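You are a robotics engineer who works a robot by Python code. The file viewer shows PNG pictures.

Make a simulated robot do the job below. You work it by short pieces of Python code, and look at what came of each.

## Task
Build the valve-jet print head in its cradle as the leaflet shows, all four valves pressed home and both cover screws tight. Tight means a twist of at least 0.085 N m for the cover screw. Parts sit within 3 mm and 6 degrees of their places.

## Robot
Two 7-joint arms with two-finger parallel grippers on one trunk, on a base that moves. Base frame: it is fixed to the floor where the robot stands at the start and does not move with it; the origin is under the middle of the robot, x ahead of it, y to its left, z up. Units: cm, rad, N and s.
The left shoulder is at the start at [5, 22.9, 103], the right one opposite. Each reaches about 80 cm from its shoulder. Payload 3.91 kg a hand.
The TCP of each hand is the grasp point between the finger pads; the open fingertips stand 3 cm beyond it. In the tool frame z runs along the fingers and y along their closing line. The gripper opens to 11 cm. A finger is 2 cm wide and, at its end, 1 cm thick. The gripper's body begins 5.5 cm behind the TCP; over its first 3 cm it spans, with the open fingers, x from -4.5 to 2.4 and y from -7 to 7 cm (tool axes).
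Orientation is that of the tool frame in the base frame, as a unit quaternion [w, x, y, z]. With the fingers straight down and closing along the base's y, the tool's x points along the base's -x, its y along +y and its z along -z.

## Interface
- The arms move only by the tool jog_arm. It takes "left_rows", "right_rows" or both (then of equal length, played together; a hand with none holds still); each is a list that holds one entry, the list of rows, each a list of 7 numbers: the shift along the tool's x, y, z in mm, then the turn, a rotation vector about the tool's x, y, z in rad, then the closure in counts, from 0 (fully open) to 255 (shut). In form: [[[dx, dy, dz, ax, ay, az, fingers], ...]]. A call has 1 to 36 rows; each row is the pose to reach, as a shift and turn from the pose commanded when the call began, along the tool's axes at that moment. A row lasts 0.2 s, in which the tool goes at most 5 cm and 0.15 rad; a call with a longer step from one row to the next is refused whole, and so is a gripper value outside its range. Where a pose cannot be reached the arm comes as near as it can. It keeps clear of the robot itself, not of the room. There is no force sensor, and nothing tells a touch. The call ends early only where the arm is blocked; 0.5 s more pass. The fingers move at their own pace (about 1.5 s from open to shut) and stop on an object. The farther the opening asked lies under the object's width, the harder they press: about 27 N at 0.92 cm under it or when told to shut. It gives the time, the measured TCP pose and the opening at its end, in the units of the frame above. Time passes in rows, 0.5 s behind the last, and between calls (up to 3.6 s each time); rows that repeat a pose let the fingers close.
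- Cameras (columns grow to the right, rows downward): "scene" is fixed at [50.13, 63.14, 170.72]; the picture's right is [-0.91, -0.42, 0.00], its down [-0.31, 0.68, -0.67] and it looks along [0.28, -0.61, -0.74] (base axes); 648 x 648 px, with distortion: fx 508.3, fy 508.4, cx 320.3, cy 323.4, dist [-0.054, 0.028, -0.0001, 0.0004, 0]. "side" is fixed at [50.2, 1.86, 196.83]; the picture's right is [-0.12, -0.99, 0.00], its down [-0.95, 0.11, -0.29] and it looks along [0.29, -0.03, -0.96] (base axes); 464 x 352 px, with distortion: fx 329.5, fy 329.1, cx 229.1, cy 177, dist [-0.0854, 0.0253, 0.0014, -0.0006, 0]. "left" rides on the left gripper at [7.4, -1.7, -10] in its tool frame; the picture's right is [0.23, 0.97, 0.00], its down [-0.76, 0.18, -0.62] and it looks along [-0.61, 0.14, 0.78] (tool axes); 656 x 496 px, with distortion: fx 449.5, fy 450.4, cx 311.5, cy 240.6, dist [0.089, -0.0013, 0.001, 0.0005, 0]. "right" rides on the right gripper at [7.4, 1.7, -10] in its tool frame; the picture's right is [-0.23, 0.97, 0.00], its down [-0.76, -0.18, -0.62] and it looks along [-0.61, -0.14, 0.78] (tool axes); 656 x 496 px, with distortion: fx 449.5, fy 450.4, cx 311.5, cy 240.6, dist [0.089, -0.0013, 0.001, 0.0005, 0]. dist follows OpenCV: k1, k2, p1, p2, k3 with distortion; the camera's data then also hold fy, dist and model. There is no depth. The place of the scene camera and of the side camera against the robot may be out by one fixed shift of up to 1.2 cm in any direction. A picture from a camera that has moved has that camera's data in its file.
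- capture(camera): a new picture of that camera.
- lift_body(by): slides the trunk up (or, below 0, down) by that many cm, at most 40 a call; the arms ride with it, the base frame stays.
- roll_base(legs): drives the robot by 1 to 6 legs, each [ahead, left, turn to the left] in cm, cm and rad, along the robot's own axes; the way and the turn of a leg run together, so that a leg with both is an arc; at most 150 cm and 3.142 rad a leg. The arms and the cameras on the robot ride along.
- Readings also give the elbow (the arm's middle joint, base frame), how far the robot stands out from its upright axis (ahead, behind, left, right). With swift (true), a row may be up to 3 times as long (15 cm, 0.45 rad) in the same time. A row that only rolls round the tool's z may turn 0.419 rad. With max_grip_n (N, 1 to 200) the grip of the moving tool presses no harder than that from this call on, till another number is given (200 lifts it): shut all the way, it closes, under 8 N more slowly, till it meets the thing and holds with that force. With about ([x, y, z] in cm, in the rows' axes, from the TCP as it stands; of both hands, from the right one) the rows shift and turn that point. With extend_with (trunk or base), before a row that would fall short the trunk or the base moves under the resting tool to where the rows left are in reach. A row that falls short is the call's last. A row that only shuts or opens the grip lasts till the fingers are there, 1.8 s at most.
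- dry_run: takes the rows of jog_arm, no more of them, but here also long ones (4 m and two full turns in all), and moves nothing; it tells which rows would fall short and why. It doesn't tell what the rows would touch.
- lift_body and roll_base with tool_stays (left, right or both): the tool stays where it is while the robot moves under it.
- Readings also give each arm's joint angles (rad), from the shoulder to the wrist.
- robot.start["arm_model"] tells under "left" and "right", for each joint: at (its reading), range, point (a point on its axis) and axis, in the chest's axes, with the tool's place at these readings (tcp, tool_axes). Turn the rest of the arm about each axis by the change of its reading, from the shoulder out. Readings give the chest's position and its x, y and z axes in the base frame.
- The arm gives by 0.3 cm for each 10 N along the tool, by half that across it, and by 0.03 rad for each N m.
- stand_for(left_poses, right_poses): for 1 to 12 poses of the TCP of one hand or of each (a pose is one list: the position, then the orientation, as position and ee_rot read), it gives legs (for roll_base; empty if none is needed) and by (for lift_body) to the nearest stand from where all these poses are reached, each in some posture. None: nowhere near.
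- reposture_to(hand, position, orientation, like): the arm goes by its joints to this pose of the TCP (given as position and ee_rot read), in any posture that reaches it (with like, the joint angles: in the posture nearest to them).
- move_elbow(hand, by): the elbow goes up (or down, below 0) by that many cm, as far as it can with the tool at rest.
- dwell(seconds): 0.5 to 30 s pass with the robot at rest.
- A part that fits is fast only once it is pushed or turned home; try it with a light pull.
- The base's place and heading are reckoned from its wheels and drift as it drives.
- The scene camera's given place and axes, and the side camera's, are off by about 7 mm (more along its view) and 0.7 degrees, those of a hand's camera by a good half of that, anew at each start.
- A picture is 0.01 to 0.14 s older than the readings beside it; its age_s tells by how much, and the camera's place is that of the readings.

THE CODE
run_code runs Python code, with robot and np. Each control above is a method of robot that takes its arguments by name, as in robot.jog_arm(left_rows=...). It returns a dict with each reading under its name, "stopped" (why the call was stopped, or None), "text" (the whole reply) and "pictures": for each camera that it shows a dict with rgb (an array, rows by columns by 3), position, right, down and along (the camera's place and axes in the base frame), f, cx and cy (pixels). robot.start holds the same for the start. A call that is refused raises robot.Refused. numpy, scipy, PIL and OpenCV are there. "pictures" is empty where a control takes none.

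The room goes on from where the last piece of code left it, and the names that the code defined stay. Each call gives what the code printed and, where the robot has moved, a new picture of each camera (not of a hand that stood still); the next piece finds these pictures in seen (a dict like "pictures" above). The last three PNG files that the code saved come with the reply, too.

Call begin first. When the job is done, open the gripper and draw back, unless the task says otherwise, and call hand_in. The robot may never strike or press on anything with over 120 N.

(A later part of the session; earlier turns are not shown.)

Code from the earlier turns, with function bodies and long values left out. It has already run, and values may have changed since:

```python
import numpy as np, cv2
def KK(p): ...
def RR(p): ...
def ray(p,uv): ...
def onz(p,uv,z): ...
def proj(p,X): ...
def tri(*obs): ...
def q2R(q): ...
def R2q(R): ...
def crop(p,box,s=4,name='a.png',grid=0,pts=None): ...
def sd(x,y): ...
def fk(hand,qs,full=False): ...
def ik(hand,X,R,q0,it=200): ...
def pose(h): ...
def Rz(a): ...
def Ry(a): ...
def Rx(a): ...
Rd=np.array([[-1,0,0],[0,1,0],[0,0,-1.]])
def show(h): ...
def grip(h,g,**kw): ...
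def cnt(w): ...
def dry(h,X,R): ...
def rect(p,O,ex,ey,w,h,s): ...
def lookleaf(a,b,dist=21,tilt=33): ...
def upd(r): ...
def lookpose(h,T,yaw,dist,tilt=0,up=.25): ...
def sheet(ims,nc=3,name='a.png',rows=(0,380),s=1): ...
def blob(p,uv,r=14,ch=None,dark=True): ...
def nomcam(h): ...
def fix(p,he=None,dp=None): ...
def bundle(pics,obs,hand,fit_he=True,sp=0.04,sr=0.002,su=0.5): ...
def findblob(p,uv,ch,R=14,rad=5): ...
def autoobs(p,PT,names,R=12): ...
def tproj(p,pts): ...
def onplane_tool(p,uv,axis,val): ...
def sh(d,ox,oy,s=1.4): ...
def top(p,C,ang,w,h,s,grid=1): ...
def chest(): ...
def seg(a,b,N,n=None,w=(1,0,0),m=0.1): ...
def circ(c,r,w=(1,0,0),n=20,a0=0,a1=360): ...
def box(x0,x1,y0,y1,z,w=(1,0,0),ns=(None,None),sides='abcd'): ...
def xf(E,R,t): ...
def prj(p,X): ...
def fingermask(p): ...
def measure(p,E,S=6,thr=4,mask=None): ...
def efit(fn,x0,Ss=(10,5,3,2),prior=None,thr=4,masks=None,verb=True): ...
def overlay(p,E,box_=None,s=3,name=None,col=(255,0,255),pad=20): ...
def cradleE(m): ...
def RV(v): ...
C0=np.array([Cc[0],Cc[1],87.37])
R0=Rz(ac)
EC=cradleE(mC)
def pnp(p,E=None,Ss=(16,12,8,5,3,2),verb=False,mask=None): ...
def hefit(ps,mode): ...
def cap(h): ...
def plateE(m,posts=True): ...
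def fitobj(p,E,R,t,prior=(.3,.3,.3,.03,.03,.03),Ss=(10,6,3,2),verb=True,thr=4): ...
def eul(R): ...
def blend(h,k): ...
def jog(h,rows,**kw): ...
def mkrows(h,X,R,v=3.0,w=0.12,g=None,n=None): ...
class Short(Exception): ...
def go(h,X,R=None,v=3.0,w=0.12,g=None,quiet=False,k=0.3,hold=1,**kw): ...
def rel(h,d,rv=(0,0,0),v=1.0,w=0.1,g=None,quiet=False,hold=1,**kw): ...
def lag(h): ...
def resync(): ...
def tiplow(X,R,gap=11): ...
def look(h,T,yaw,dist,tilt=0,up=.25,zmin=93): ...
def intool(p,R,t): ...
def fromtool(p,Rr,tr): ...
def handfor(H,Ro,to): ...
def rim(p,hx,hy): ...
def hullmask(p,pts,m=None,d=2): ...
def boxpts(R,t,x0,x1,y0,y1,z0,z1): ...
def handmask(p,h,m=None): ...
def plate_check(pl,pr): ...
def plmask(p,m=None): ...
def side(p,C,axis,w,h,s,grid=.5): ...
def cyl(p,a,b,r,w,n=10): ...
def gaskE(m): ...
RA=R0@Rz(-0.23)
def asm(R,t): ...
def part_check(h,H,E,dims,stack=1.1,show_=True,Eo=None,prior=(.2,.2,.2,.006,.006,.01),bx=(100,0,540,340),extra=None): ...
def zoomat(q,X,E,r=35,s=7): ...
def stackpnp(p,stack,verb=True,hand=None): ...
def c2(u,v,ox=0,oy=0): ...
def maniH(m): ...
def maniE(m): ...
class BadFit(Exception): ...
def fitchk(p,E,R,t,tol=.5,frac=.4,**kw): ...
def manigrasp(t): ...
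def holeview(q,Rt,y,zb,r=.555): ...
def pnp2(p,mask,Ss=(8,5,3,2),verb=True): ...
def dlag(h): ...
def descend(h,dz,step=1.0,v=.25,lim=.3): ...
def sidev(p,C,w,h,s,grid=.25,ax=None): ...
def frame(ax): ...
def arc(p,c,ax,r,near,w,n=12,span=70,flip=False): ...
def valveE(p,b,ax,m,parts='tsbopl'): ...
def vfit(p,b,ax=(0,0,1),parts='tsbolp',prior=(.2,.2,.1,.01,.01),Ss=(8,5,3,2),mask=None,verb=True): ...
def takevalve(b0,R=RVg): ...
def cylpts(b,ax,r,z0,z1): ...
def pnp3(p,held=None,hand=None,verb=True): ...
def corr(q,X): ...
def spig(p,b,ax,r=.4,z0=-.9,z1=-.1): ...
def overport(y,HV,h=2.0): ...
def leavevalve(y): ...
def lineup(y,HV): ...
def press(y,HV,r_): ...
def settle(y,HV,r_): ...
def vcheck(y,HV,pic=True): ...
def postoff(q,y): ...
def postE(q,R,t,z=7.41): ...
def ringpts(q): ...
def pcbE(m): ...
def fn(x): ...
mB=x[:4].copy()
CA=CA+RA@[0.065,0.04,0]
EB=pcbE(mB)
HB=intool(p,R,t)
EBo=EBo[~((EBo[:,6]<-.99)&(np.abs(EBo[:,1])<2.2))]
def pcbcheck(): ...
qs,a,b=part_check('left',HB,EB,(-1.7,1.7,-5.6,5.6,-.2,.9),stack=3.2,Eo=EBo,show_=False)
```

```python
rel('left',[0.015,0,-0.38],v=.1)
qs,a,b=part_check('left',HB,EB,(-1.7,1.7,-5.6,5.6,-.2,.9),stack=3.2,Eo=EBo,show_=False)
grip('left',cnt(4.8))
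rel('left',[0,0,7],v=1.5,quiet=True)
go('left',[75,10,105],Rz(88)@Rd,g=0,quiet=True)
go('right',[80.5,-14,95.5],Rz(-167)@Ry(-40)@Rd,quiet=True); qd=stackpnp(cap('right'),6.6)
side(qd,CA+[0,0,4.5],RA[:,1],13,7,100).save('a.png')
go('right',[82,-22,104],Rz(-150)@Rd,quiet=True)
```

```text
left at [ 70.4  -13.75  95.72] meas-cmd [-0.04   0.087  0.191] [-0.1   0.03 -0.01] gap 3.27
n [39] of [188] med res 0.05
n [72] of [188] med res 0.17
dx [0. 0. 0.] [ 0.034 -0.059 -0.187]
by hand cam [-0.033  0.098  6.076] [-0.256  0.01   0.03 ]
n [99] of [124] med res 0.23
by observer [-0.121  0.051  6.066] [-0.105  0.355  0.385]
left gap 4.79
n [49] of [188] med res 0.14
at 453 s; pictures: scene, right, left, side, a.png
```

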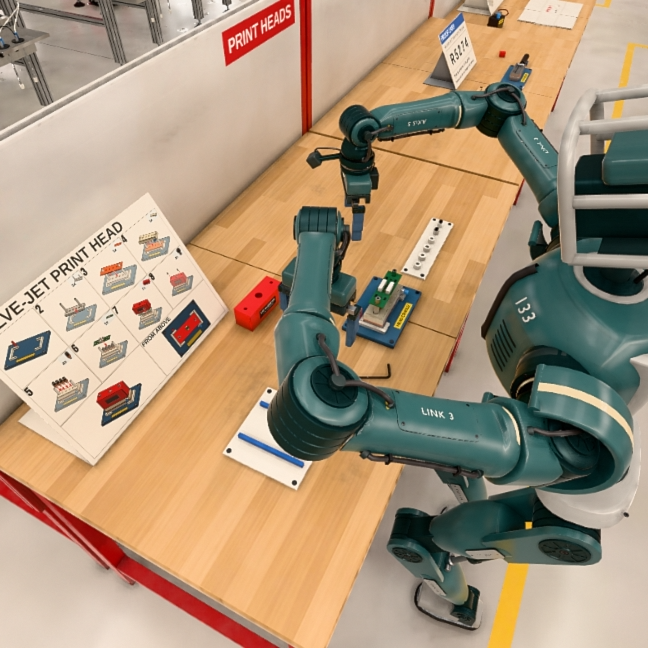

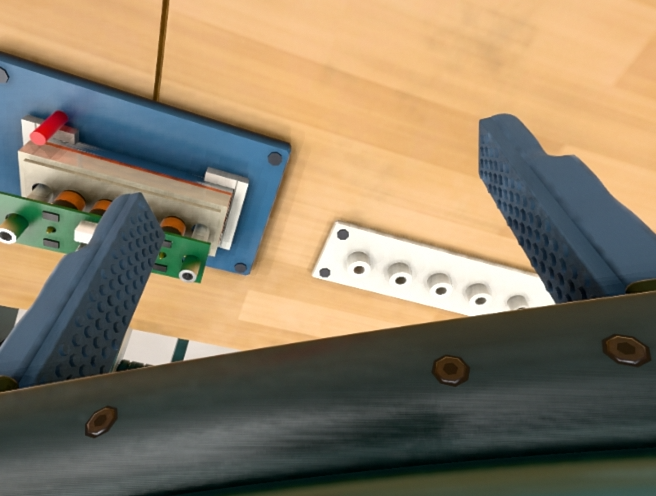

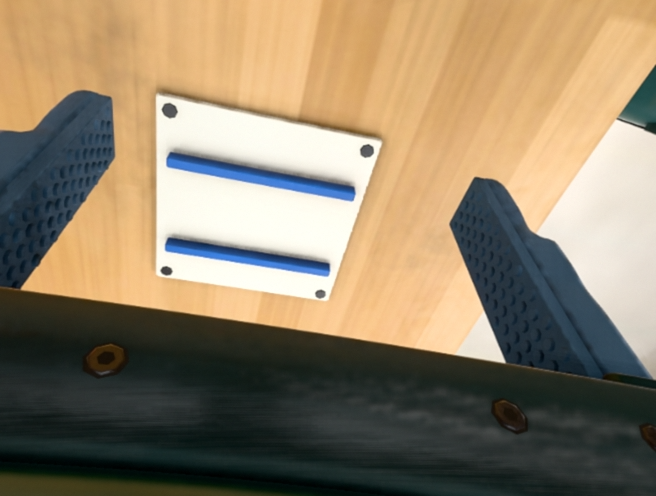

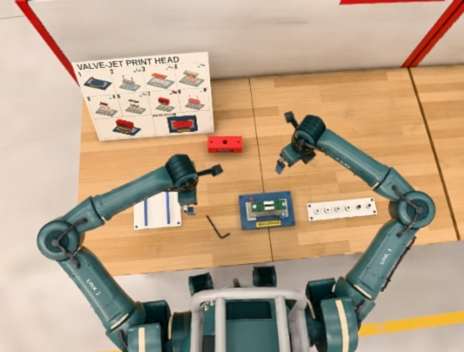

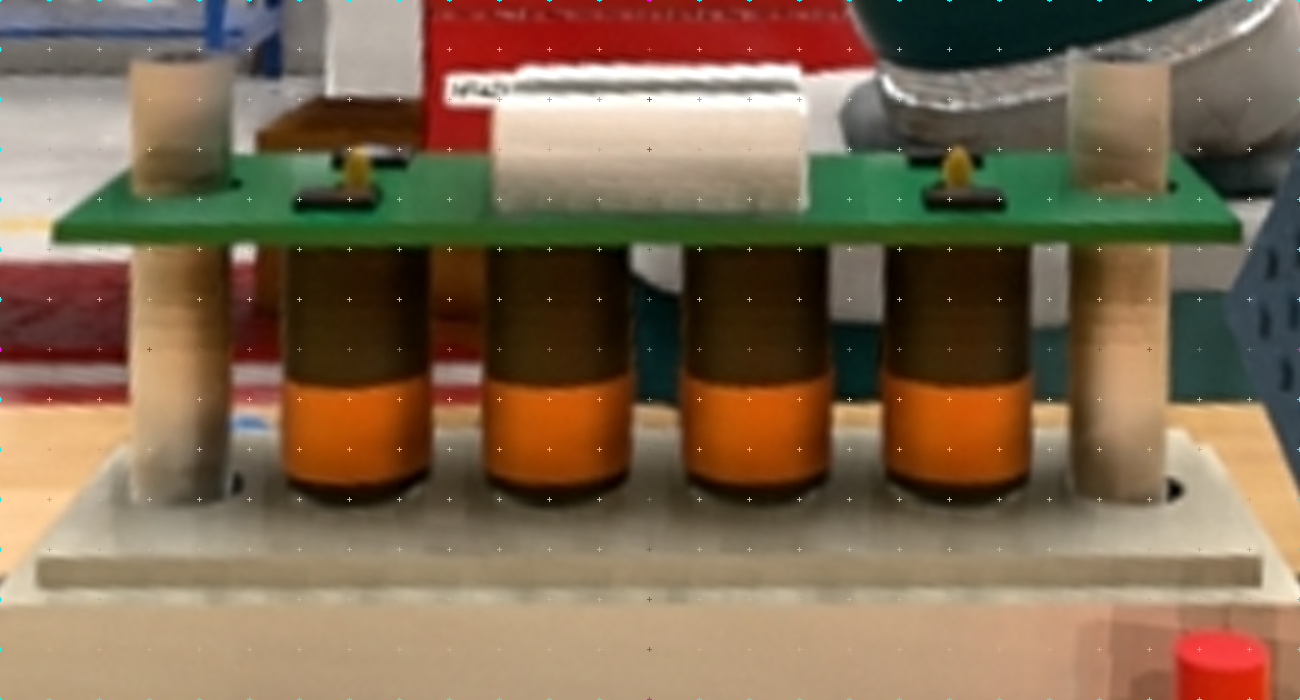

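```python
go('left',[72,24,106],quiet=True)
go('right',[86,-12,105],Rz(-60)@Rd,quiet=True)
KV=[]
for X,y,t in [([87,-4,101],-15,20),([88,0,102],-55,5),([91,-2,102.5],-95,-15)]:
    try: go('right',X,Rz(y)@Ry(-t)@Rd); KV.append(cap('right'))
    except Short: pass
sheet([crop(p,(120,0,560,320),1.5,None,grid=20) for p in KV],nc=3)
```

```text
right [ 86.99  -4.04 101.01] rot [ -0.021 -20.219 -14.939] gap 10.97 q [ 1.862  0.269 -1.777  1.468 -1.63   1.435 -1.676] el [67.22, -29.15, 120.9]
right [ 88.02  -0.01 102.16] rot [ -0.189  -4.875 -54.713] gap 10.97 q [ 1.805  0.042 -1.7    1.    -1.391  1.627 -1.237] el [68.37, -22.23, 119.68]
right [ 91.    -2.04 102.43] rot [  0.204  15.225 -95.208] gap 10.97 q [ 1.749  0.201 -1.625  0.988 -1.25   1.443 -0.688] el [68.15, -26.79, 118.09]
at 464 s; pictures: scene, right, left, side, a.png
```

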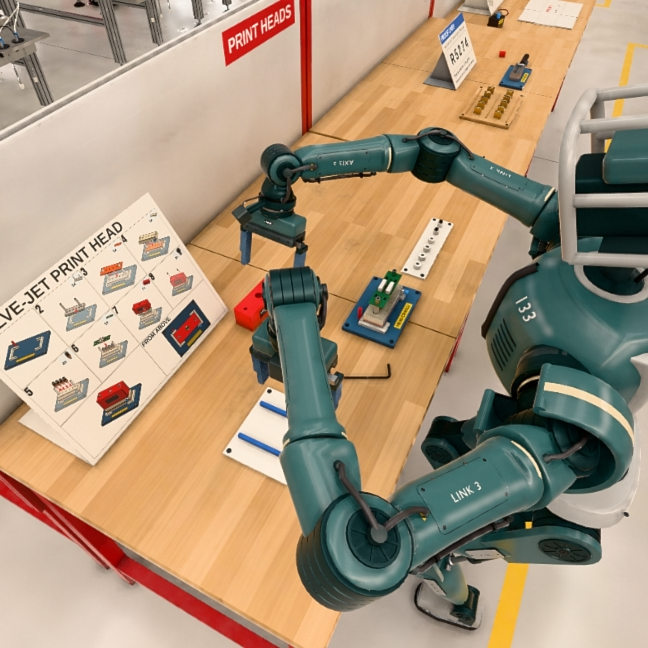

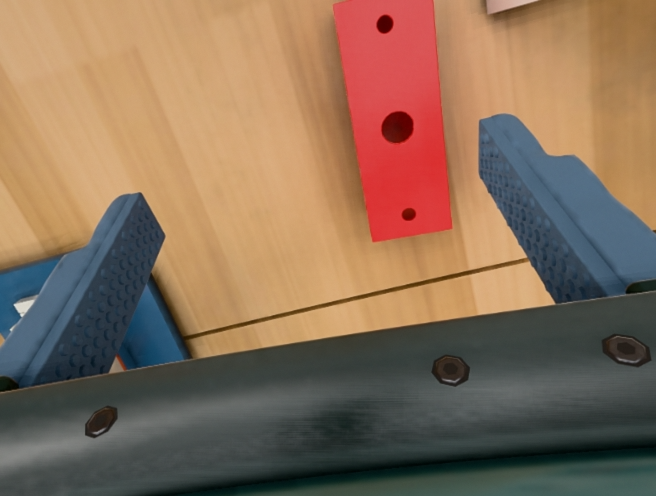

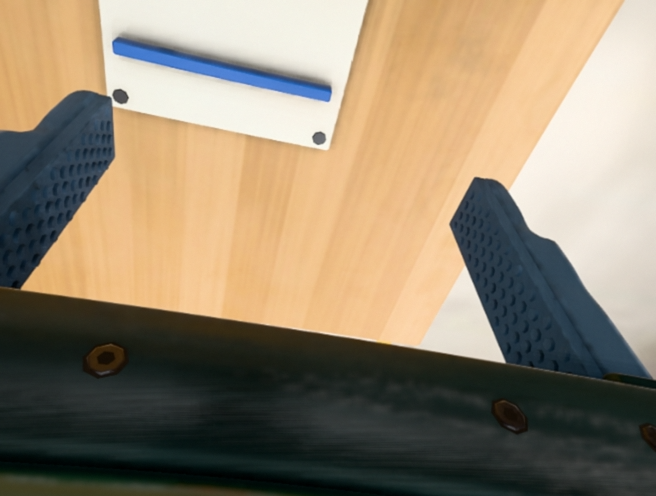

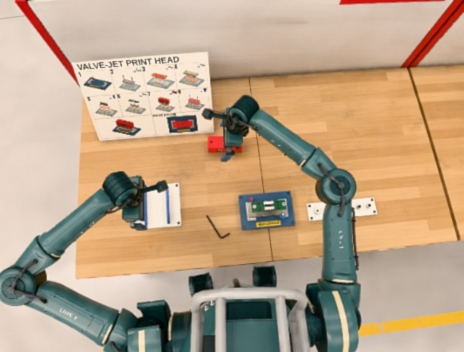

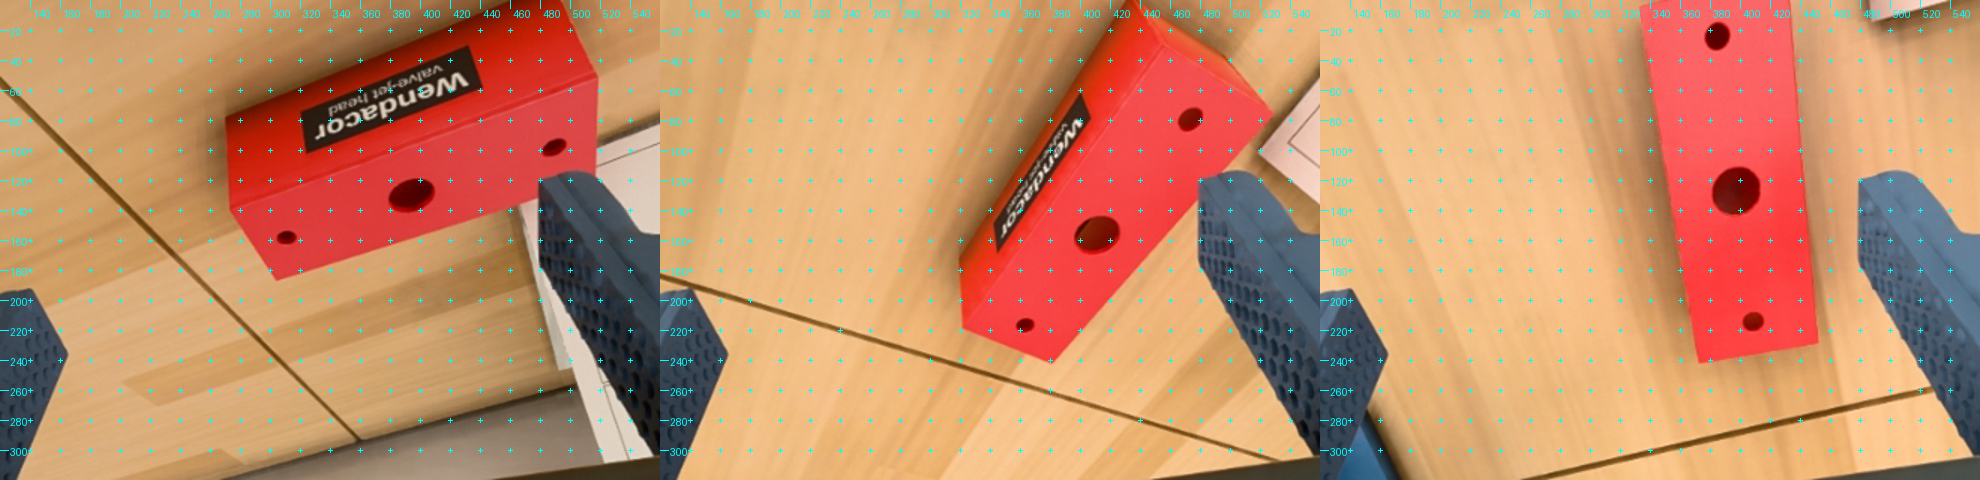

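```python
A=tri((KV[0],(489,97.5)),(KV[1],(474,79)),(KV[2],(384.5,23.5))); B=tri((KV[0],(310.5,158)),(KV[1],(363.5,216)),(KV[2],(408.5,214))); print(A,B)
Kc=(A[0]+B[0])/2; v=A[0]-B[0]; aK=np.degrees(np.arctan2(v[1],v[0]))-90; print(Kc,aK)
def boxsil(cam,hx,hy,z0,z1,w,ref=None):
    """silhouette edges of a box; cam in the box's frame"""
    hx0,hy0,z00,z10=ref or (hx,hy,z0,z1)
    vis={(0,1):cam[0]>hx0,(0,-1):cam[0]<-hx0,(1,1):cam[1]>hy0,(1,-1):cam[1]<-hy0,(2,1):cam[2]>z10,(2,-1):cam[2]<z00}
    lim={(0,1):hx,(0,-1):-hx,(1,1):hy,(1,-1):-hy,(2,1):z1,(2,-1):z0}; o=[]; n=[10,28,10]
    for f in vis:
        for g in vis:
            if f[0]<g[0] and vis[f]!=vis[g]:
                k=3-f[0]-g[0]; a=np.zeros(3); a[f[0]]=lim[f]; a[g[0]]=lim[g]; b=a.copy(); a[k]=lim[(k,-1)]; b[k]=lim[(k,1)]
                N=np.zeros(3); N[f[0]]=f[1]; N[g[0]]=g[1]; o.append(seg(a,b,N/2**.5,n[k],w))
    return np.vstack(o)
def coverE(m,cam):
    hx,hy,h,r,R=m
    return np.vstack([boxsil(cam,hx,hy,-h,0,(.2,-.8,0),(2.2,6,-4.8,0))]+[circ((0,y,0),r,(-1,0,0),14) for y in(-4.7,4.7)]+[circ((0,0,0),R,(-1,0,0),24)])
cams=[Rz(aK).T@(p['position']-Kc) for p in KV]
def fn(x): return [(fp,xf(coverE(x[:5],cams[i]),Rz(aK+x[5])@RV(x[9+6*i:12+6*i]),Kc+x[6+6*i:9+6*i])) for i,fp in enumerate(KV)]
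x=efit(fn,np.r_[2.2,6,4.8,.35,.75,np.zeros(19)],Ss=(8,5,3,2),prior=[.1,.1,.5,.1,.1]+[1]+[.2,.2,.2,.003,.003,.003]*3); print(x[:6],x[6:].reshape(3,6)[:,:3]); mK=x[:5].copy()
sheet([overlay(p,E,(220,0,560,260),1.9) for p,E in fn(x)],nc=3)
Kc=Kc+x[6:].reshape(3,6)[:,:3].mean(0); aK+=x[5]; print(Kc,aK)
for t in(0,-8,-15): print(t,end=' '); dry('right',Kc+[0,0,.5],Rz(aK-90)@Ry(-t)@Rd)
```

```text
(array([95.486,  2.507, 90.805]), [0.056, 0.081, 0.038]) (array([94.515, -6.792, 90.821]), [0.035, 0.067, 0.048])
[95.    -2.143 90.813] -5.958730111478943
n [134, 140, 136] of [148, 148, 148] med res 0.11
[2.184 5.982 4.833 0.357 0.787 0.08 ] [[ 0.082 -0.007 -0.121]
 [ 0.06  -0.136 -0.067]
 [ 0.013  0.016 -0.138]]
[95.052 -2.185 90.704] -5.878233426462052
0 every row is in reach
-8 every row is in reach
-15 every row is in reach
at 464 s; pictures: scene, side, a.png
```

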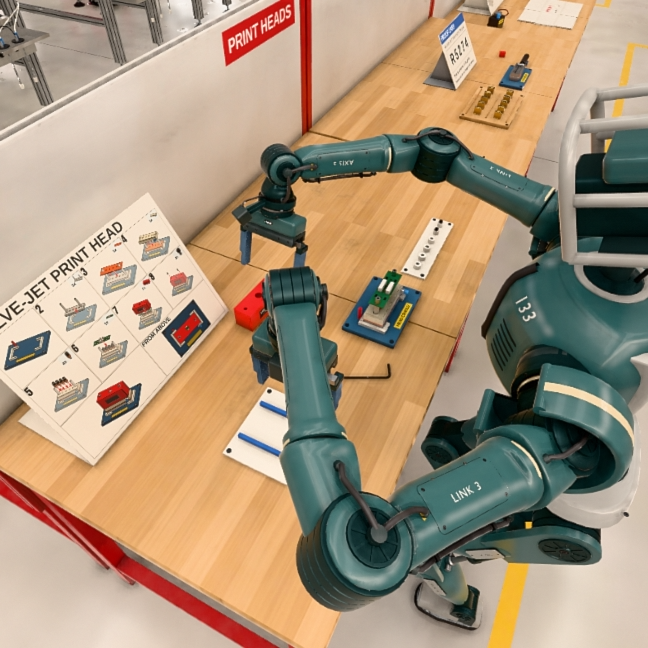

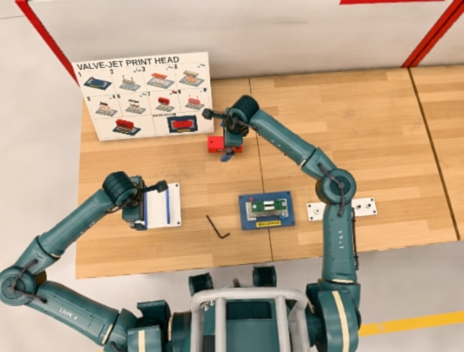

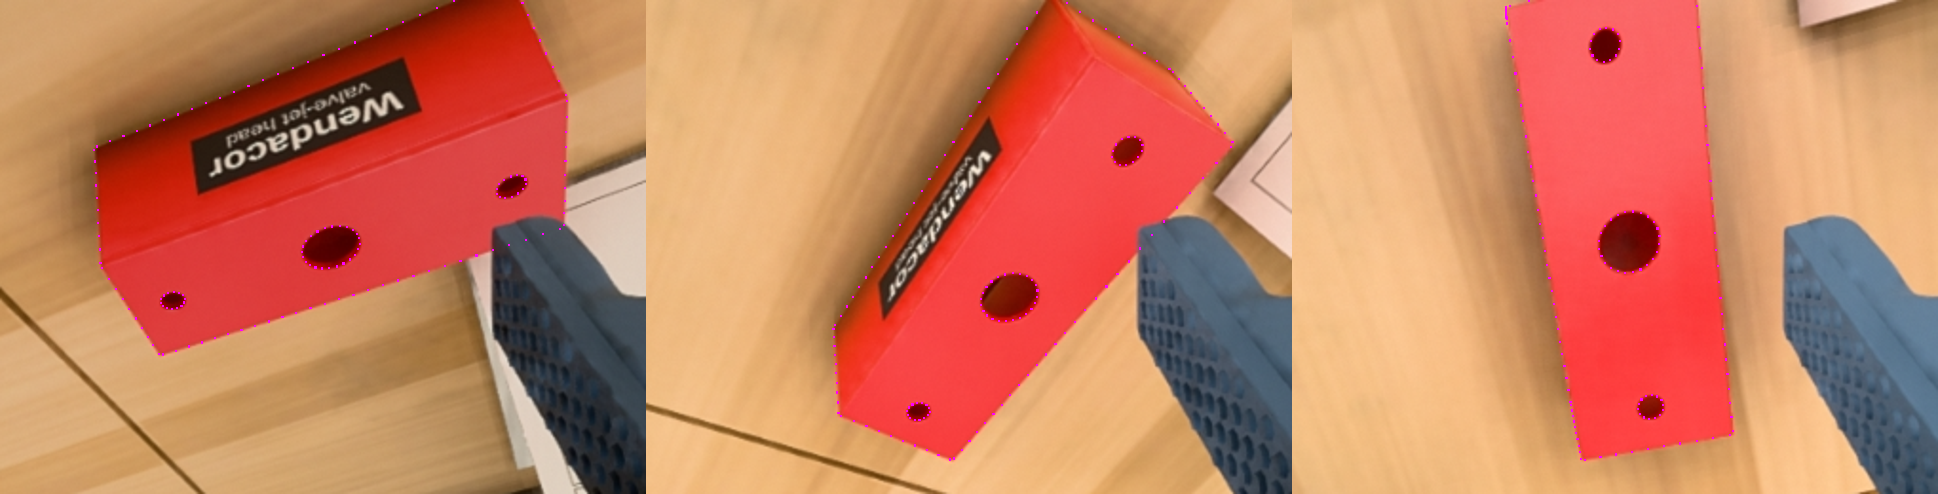

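```python
def covfit(ps,R,t,prior=(.2,.2,.2,.01,.01,.02),Ss=(8,5,3,2),masks=None,tol=.4):
    ps=ps if isinstance(ps,list) else [ps]; Es=[coverE(mK,R.T@(p['position']-t)) for p in ps]
    x=efit(lambda x:[(p,xf(E,RV(x[3:])@R,t+x[:3])) for p,E in zip(ps,Es)],np.zeros(6),Ss=Ss,prior=prior,masks=masks)
    if np.linalg.norm(x[:3])>tol or min(m[2].sum() for m in efit.M)<45: raise BadFit(x)
    covfit.E=[xf(E,RV(x[3:])@R,t+x[:3]) for E in Es]
    return RV(x[3:])@R,t+x[:3]
Rg=Rz(aK-90)@Ry(8)@Rd
def covgrasp(t): return t+Rz(aK)@[0,.2,-1.8]-Rg[:,2]*2.9
go('right',covgrasp(Kc)-Rg[:,2]*4,Rg,g=cnt(6.2))
p=cap('right'); R,t=covfit(p,Rz(aK),Kc); print(t,eul(R))
go('right',covgrasp(t)-Rg[:,2]*2,Rg,v=1,quiet=True)
p=cap('right'); R,t=covfit(p,R,t,tol=.3); print(t,eul(R))
go('right',covgrasp(t),Rg,v=.7,k=0)
p=cap('right'); R,t=covfit(p,R,t,tol=.3); H=intool(p,R,t); print(H[1])
grip('right',255,max_grip_n=200)
rel('right',[-.5,0,3],v=.6)
p=cap('right'); R,t=covfit(p,*fromtool(p,*H)); HK=intool(p,R,t); print(t,eul(R),HK[1])
overlay(p,covfit.E[0],(100,0,560,360),2,'a.png')
```

```text
right [95.06 -3.1  95.82] rot [  0.004   8.2   -95.607] gap 6.19 q [ 1.642  0.009 -1.698  0.606 -1.316  1.464 -0.88 ] el [68.76, -20.6, 114.82]
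n [107] of [128] med res 0.16
[95.144 -2.213 90.788] [ 0.102 -0.035 -5.906]
n [111] of [128] med res 0.17
[95.081 -2.098 90.752] [ 0.1   -0.065 -6.029]
right [95.11 -2.36 91.83] rot [ -0.185   8.029 -96.107] gap 6.19 q [ 1.574 -0.024 -1.714  0.562 -1.335  1.41  -0.887] el [68.91, -19.99, 112.48]
n [91] of [128] med res 0.18
[0.107 0.045 1.14 ]
right gap 4.37
right at [94.57 -2.31 94.79] meas-cmd [ 0.01  -0.01  -0.034] [ 0.05  0.19 -0.36] gap 4.37
n [78] of [128] med res 0.24
[94.535 -2.102 93.716] [ 0.196 -1.276 -6.041] [0.139 0.009 1.086]
at 470 s; pictures: scene, right, side, a.png
```

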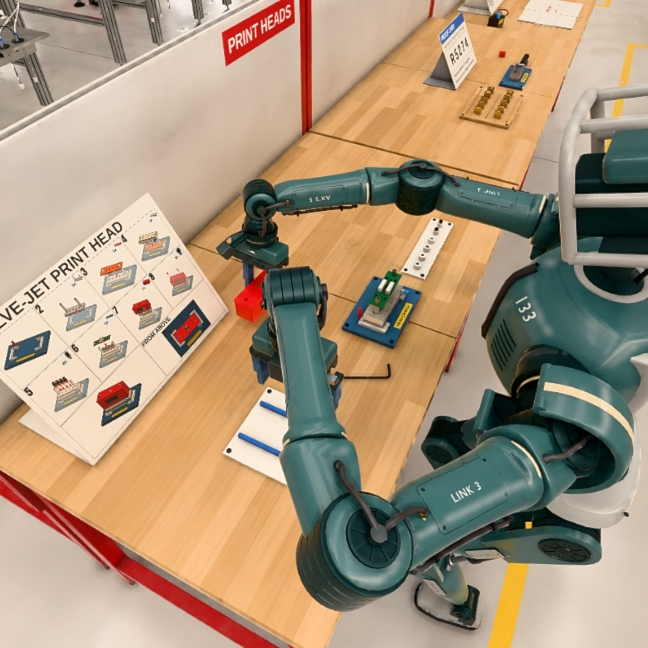

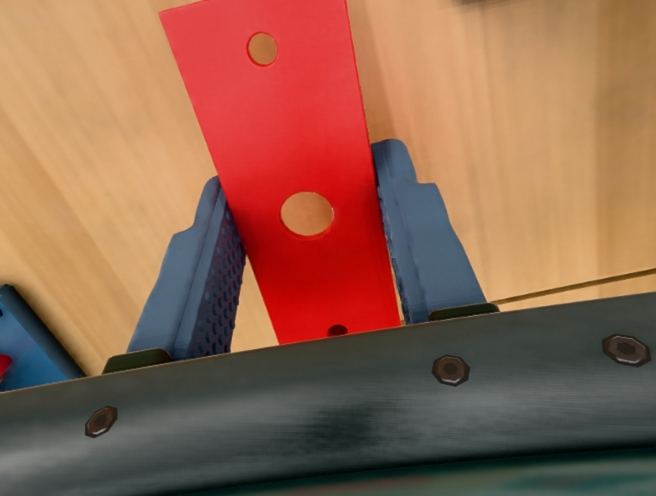

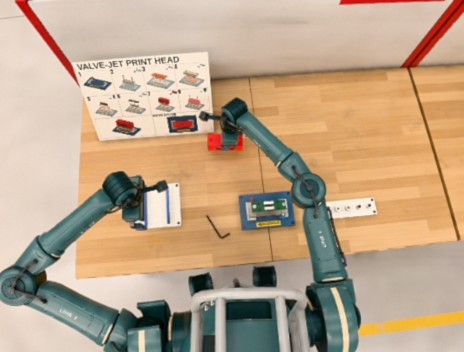

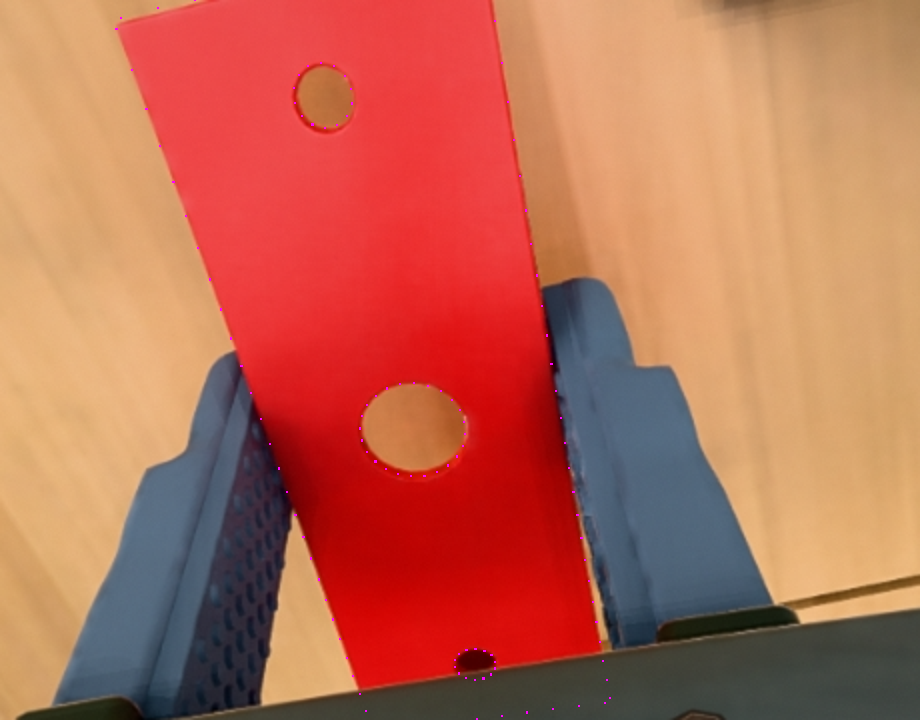

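```python
Rn=Rz(-90)@Ry(8)@Rd; e=eul(Rn@H[0]); print(e)
HK=(Rn.T@Rx(e[0]),np.array([0.12,0.01,1.12]))
X1,R1_=handfor(HK,Rz(-4),np.array([88,-6,102.5])); go('right',X1,R1_,v=2,quiet=True)
KT=CA+RA@[0.04,0.05,0]
Xp,Rp=handfor(HK,RA,KT+[0.03,-.07,7.68-.22])
go('right',Xp+[0,0,7.5],Rp,v=2,quiet=True)
go('left',[78,8,106],Rz(150)@Rd,quiet=True)
OBL=(np.array([83.5,-9,101.5]),Rz(188)@Ry(-13)@Rd)
go('left',OBL[0]+[0,3,2],OBL[1],quiet=True); go('left',*OBL,quiet=True)
go('right',Xp+[0,0,5.2],Rp,v=1)
def covcheck(pic=True):
    pr=cap('right'); pl=cap('left'); R,t=fromtool(pr,*HK); qs=[]
    for p in(pr,pl):
        m=hullmask(p,boxpts(RA,CA,-2.25,2.25,-6.05,6.05,0,3.1)); m=hullmask(p,boxpts(RA,CA,-1.7,1.7,-5.6,5.6,3,7.4),m); m=hullmask(p,boxpts(R,t,-2.2,2.2,-6,6,-4.83,0),m); m=hullmask(p,boxpts(RA,CA,-3.9,-2,-5.5,-4.3,1.5,2.8),m)
        if p is pl: m=handmask(p,'right',m)
        qs.append(pnp2(p,m))
    print('dx',qs[0]['dx'][:3],qs[1]['dx'][:3])
    D=RV(qs[0]['dx'][3:]); Rh=D.T@R; th=corr(qs[0],t); print('by hand cam',*asm(Rh,th))
    ml=handmask(pl,'right')
    R2,t2=covfit(qs[1],Rh,th,prior=(.03,.2,.2,.01,.003,.003),Ss=(5,3,2),masks=[ml]); print('by observer',*asm(R2,t2),'bottom',asm(R2,t2+R2@[0,0,-4.83])[0])
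    Em=xf(box(-2.2,2.2,-6,6,2.85),RA,KT)
    if pic: sheet([overlay(qs[0],np.vstack([xf(coverE(mK,Rh.T@(qs[0]['position']-th)),Rh,th),xf(EC,R0,C0)]),(100,0,540,340),2.2),overlay(qs[1],np.vstack([covfit.E[0],Em]),(160,60,460,340),2.7).resize((968,748))],nc=2)
    return qs,(Rh,th),(R2,t2)
qs,a,b=covcheck()
```

```text
[ 0.001 -0.23   0.309]
right [ 70.3  -13.69 101.05] rot [ -0.271   7.942 -91.562] gap 4.37 q [ 1.878  0.831 -1.672  2.096 -1.286  1.443 -0.286] el [59.56, -44.34, 119.13]
n [2] of [188] med res 0.00
n [73] of [188] med res 0.12
dx [0. 0. 0.] [0.136 0.086 0.023]
by hand cam [-0.042  0.008 12.608] [0.018 0.203 0.151]
n [44] of [148] med res 0.21
Traceback (most recent call last):
  File "code93", line 25, in <module>
    qs,a,b=covcheck()
           ~~~~~~~~^^
  File "code93", line 21, in covcheck
    R2,t2=covfit(qs[1],Rh,th,prior=(.03,.2,.2,.01,.003,.003),Ss=(5,3,2),masks=[ml]); print('by observer',*asm(R2,t2),'bottom',asm(R2,t2+R2@[0,0,-4.83])[0])
          ~~~~~~^^^^^^^^^^^^^^^^^^^^^^^^^^^^^^^^^^^^^^^^^^^^^^^^^^^^^^^^^^^^^^^^^^^
  File "code92", line 5, in covfit
    if np.linalg.norm(x[:3])>tol or min(m[2].sum() for m in efit.M)<45: raise BadFit(x)
                                                                        ^^^^^^^^^^^^^^^
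BadFit: [-0.232 -0.076  0.131  0.001  0.     0.001]
at 481 s; pictures: scene, right, left, side
```

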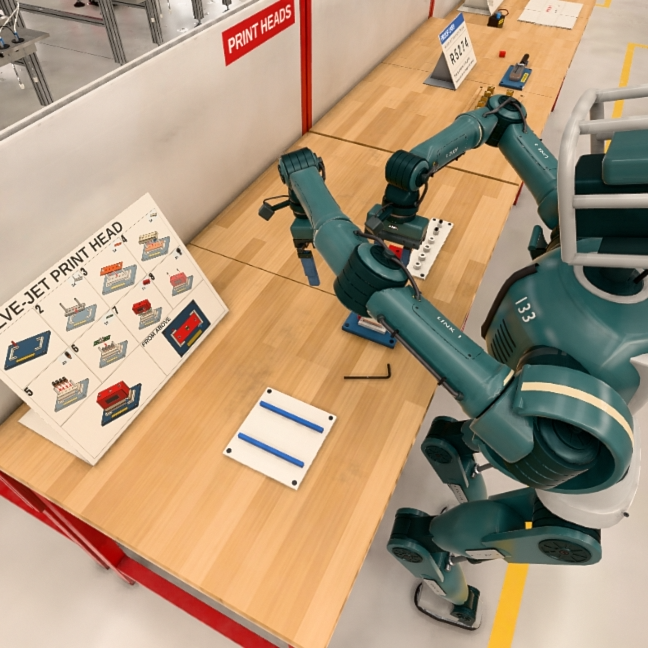

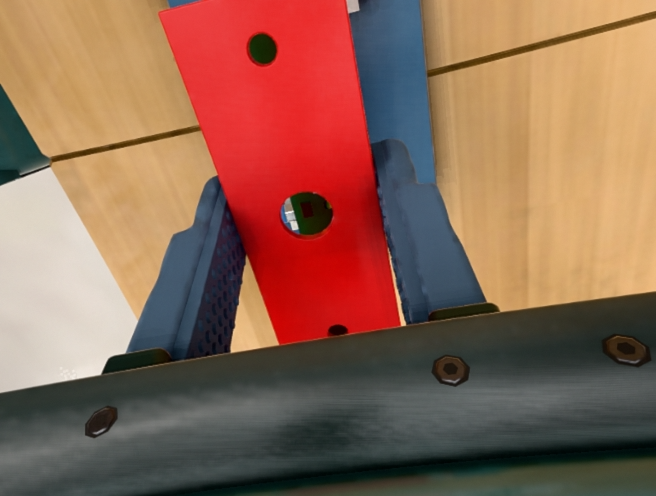

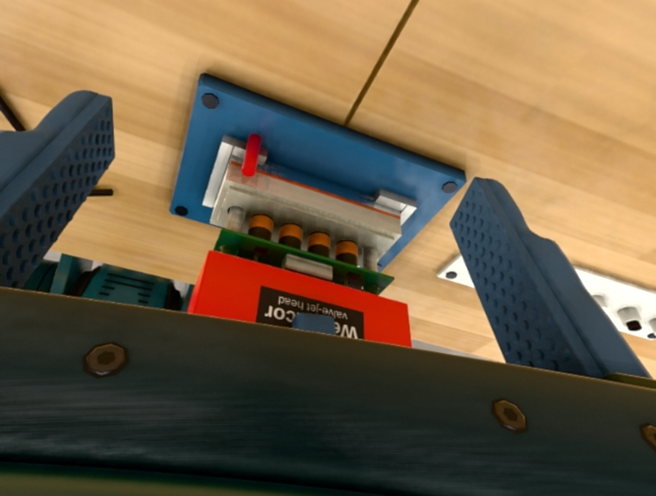

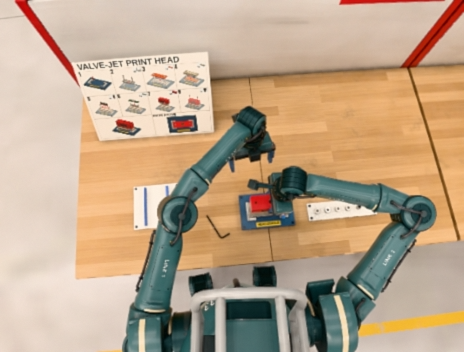

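```python
OBLa=(np.array([83.5,-9,103]),Rz(188)@Ry(-13)@Rd)
OBLb=(np.array([72,3.5,99]),Rz(255)@Ry(-22)@Rd)
OBLm=(np.array([82,2,103]),Rz(222)@Ry(-15)@Rd)
go('left',*OBLa,quiet=True); pa=cap('left')
go('left',*OBLm,quiet=True); pm=cap('left')
go('left',*OBLb); pb=cap('left'); lag('right')
sheet([crop(p,(130,0,530,340),1.6,None) for p in(pa,pm,pb)],nc=3)
```

```text
left [72.03  3.49 99.02] rot [   0.39   -22.075 -105.145] gap 10.99 q [ 2.155  0.473 -2.145  1.911 -0.848  0.871  2.342] el [61.71, 35.79, 127.78]
right at [ 70.28 -13.7  101.09] meas-cmd [-0.083  0.011 -0.011] [-0.03  0.19  0.12] gap 4.37
at 485 s; pictures: scene, left, side, a.png
```

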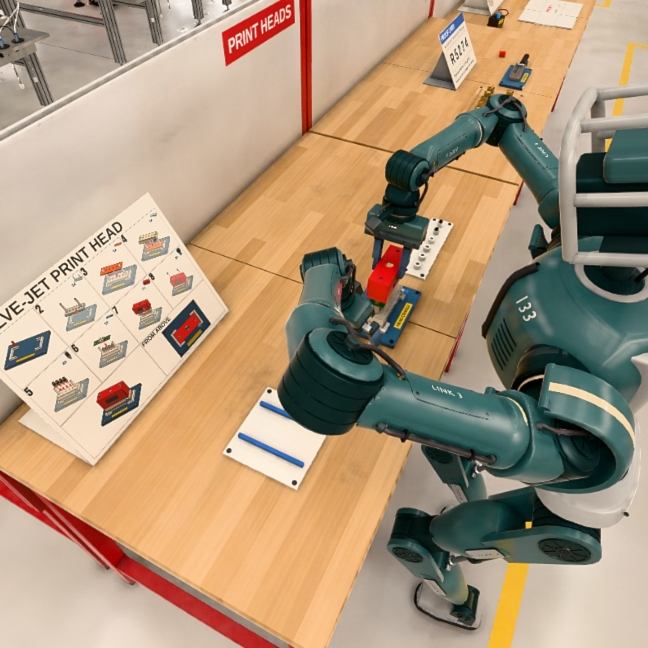

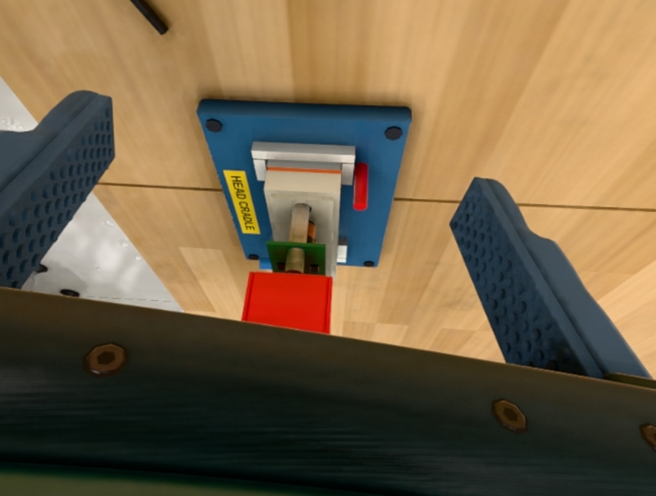

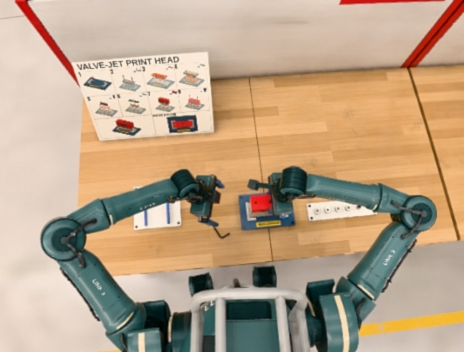

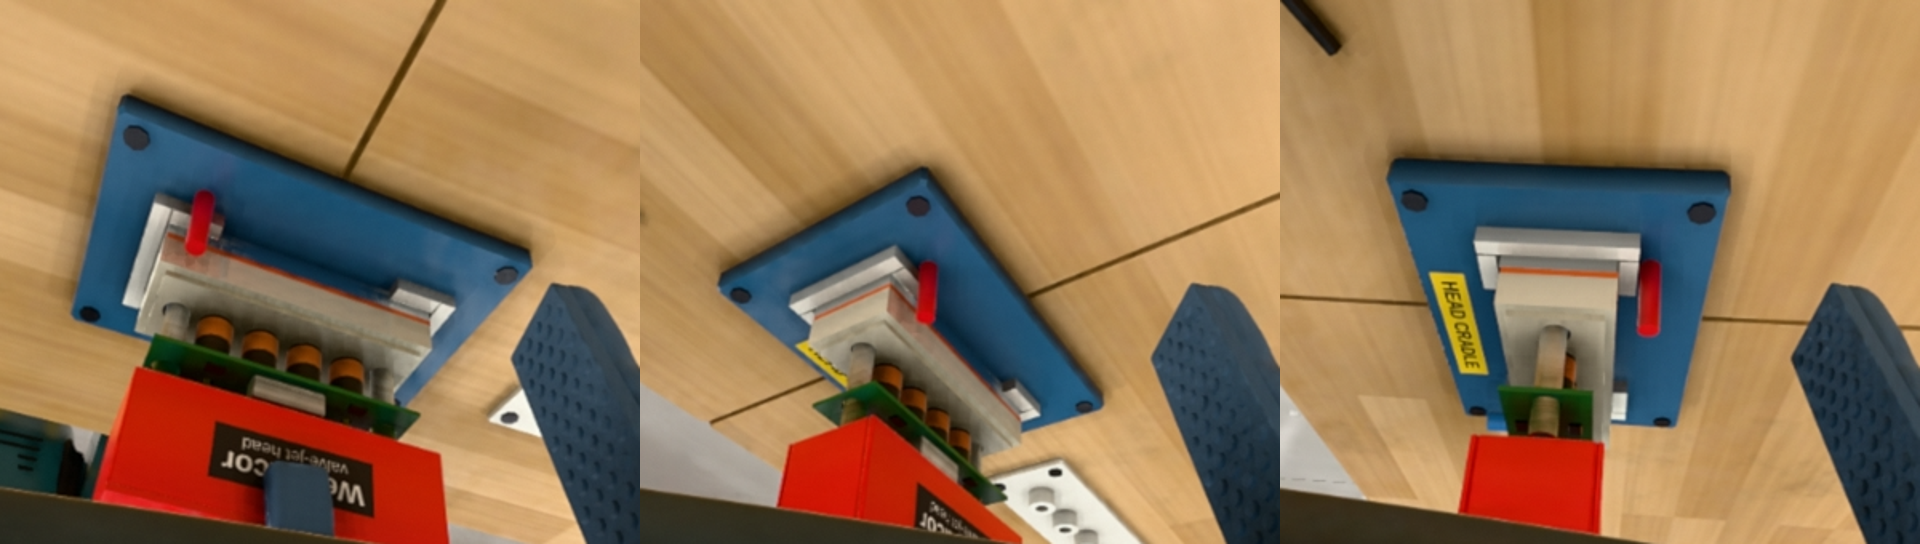

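```python
def covmulti(ps,pic=True,pcb=True):
    X,Rt=pose('right'); R,t=Rt@HK[0],X+Rt@HK[1]+[0,.07,.2]; qs=[]; ms=[]
    for p in ps:
        m=hullmask(p,boxpts(RA,CA,-2.25,2.25,-6.05,6.05,0,3.1)); m=hullmask(p,boxpts(RA,CA,-1.7,1.7,-5.6,5.6,3,7.4),m); m=hullmask(p,boxpts(R,t,-2.2,2.2,-6,6,-4.83,0),m); m=hullmask(p,boxpts(RA,CA,-3.9,-2,-5.5,-4.3,1.5,2.8),m)
        qs.append(pnp2(p,handmask(p,'right',m),verb=False)); ms.append(handmask(p,'right'))
    Es=[coverE(mK,R.T@(q['position']-t)) for q in qs]
    x=efit(lambda x:[(q,xf(E,RV(x[3:])@R,t+x[:3])) for q,E in zip(qs,Es)],np.zeros(6),Ss=(8,5,3,2),prior=(.2,.2,.2,.005,.005,.005),masks=ms)
    R,t=RV(x[3:])@R,t+x[:3]; print('cover bottom',*asm(R,t+R@[0,0,-4.83]))
    Eo=[xf(E,R,t) for E in Es]
    mk=[hullmask(q,boxpts(R,t,-2.2,2.2,-6,6,-4.83,0)) for q in qs]
    if pcb:
        t0=CA+[0,0,6.08]; Eb=[boxsil(RA.T@(q['position']-t0),mB[0],mB[1],-.16,0,(-.7,.2,-.2)) for q in qs]
        x=efit(lambda x:[(q,xf(E,Rz(np.degrees(x[3]))@RA,t0+x[:3])) for q,E in zip(qs,Eb)],np.zeros(4),Ss=(4,3,2),prior=(.2,.2,.05,.005),masks=mk); print('board',RA.T@x[:3],np.degrees(x[3]))
        Eo=[np.vstack([a,xf(E,Rz(np.degrees(x[3]))@RA,t0+x[:3])]) for a,E in zip(Eo,Eb)]
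    if pic: sheet([overlay(q,E,(170,130,440,350),2.4) for q,E in zip(qs,Eo)],nc=len(qs))
    return qs,R,t
qs,R,t=covmulti([pa,pm,pb])
```

```text
n [45, 45, 36] of [148, 148, 148] med res 0.31
cover bottom [-0.097 -0.02   8.054] [ 0.376 -0.415 -0.272]
n [43, 62, 24] of [96, 96, 96] med res 0.30
board [-0.05  -0.002  0.02 ] -0.27117571657827894
at 485 s; pictures: a.png
```

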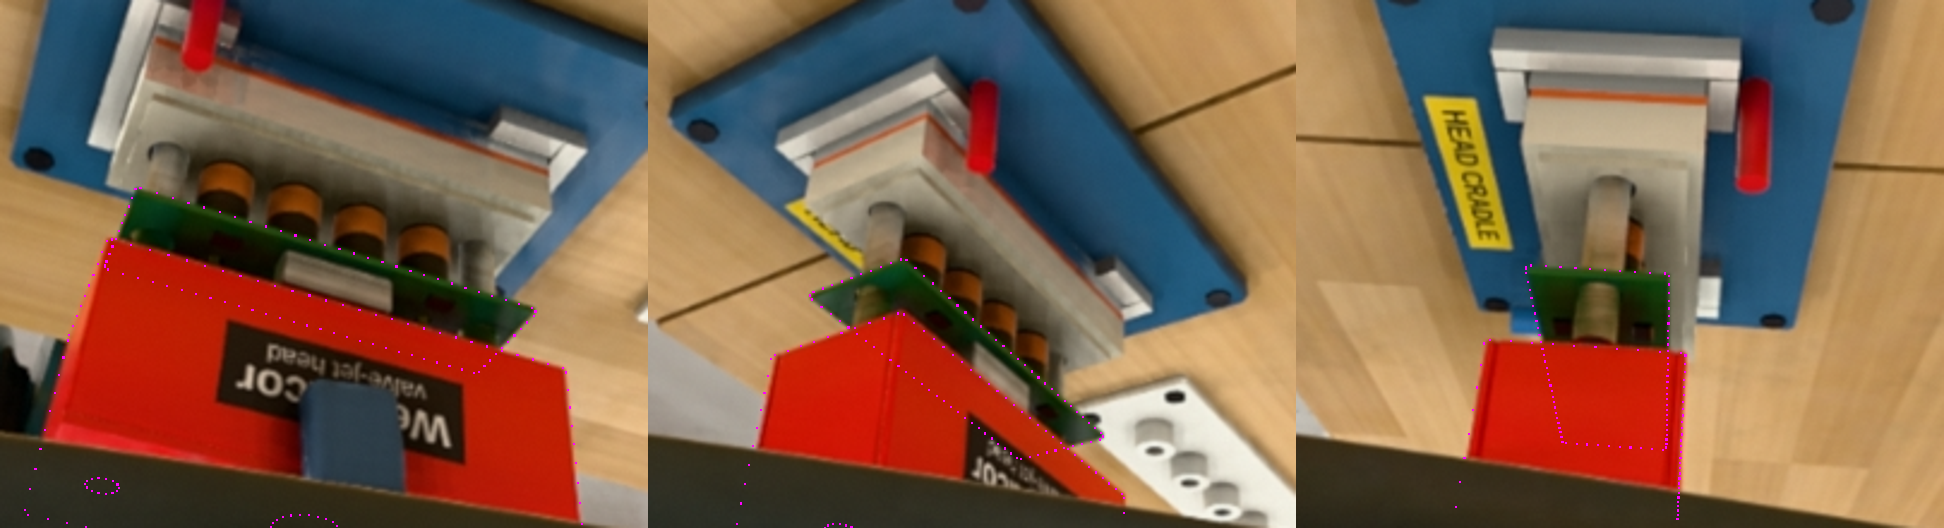

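```python
rel('right',[0.08,0.06,-1.65],rv=(-.25,.25,0),v=.3)
pb=cap('left'); go('left',*OBLm,quiet=True); pm=cap('left'); go('left',*OBLa,quiet=True); pa=cap('left')
qs,R,t=covmulti([pa,pm,pb])
```

```text
right at [ 70.43 -13.65  99.41] meas-cmd [-0.013  0.001 -0.041] [-0.11 -0.22  0.11] gap 4.37
n [76, 53, 47] of [148, 148, 148] med res 0.44
cover bottom [-0.028 -0.     6.464] [-0.233  0.885 -0.152]
n [0, 0, 9] of [96, 96, 96] med res 0.05
board [ 0.    -0.021  0.002] 0.010289223322846625
at 489 s; pictures: scene, right, left, side, a.png
```

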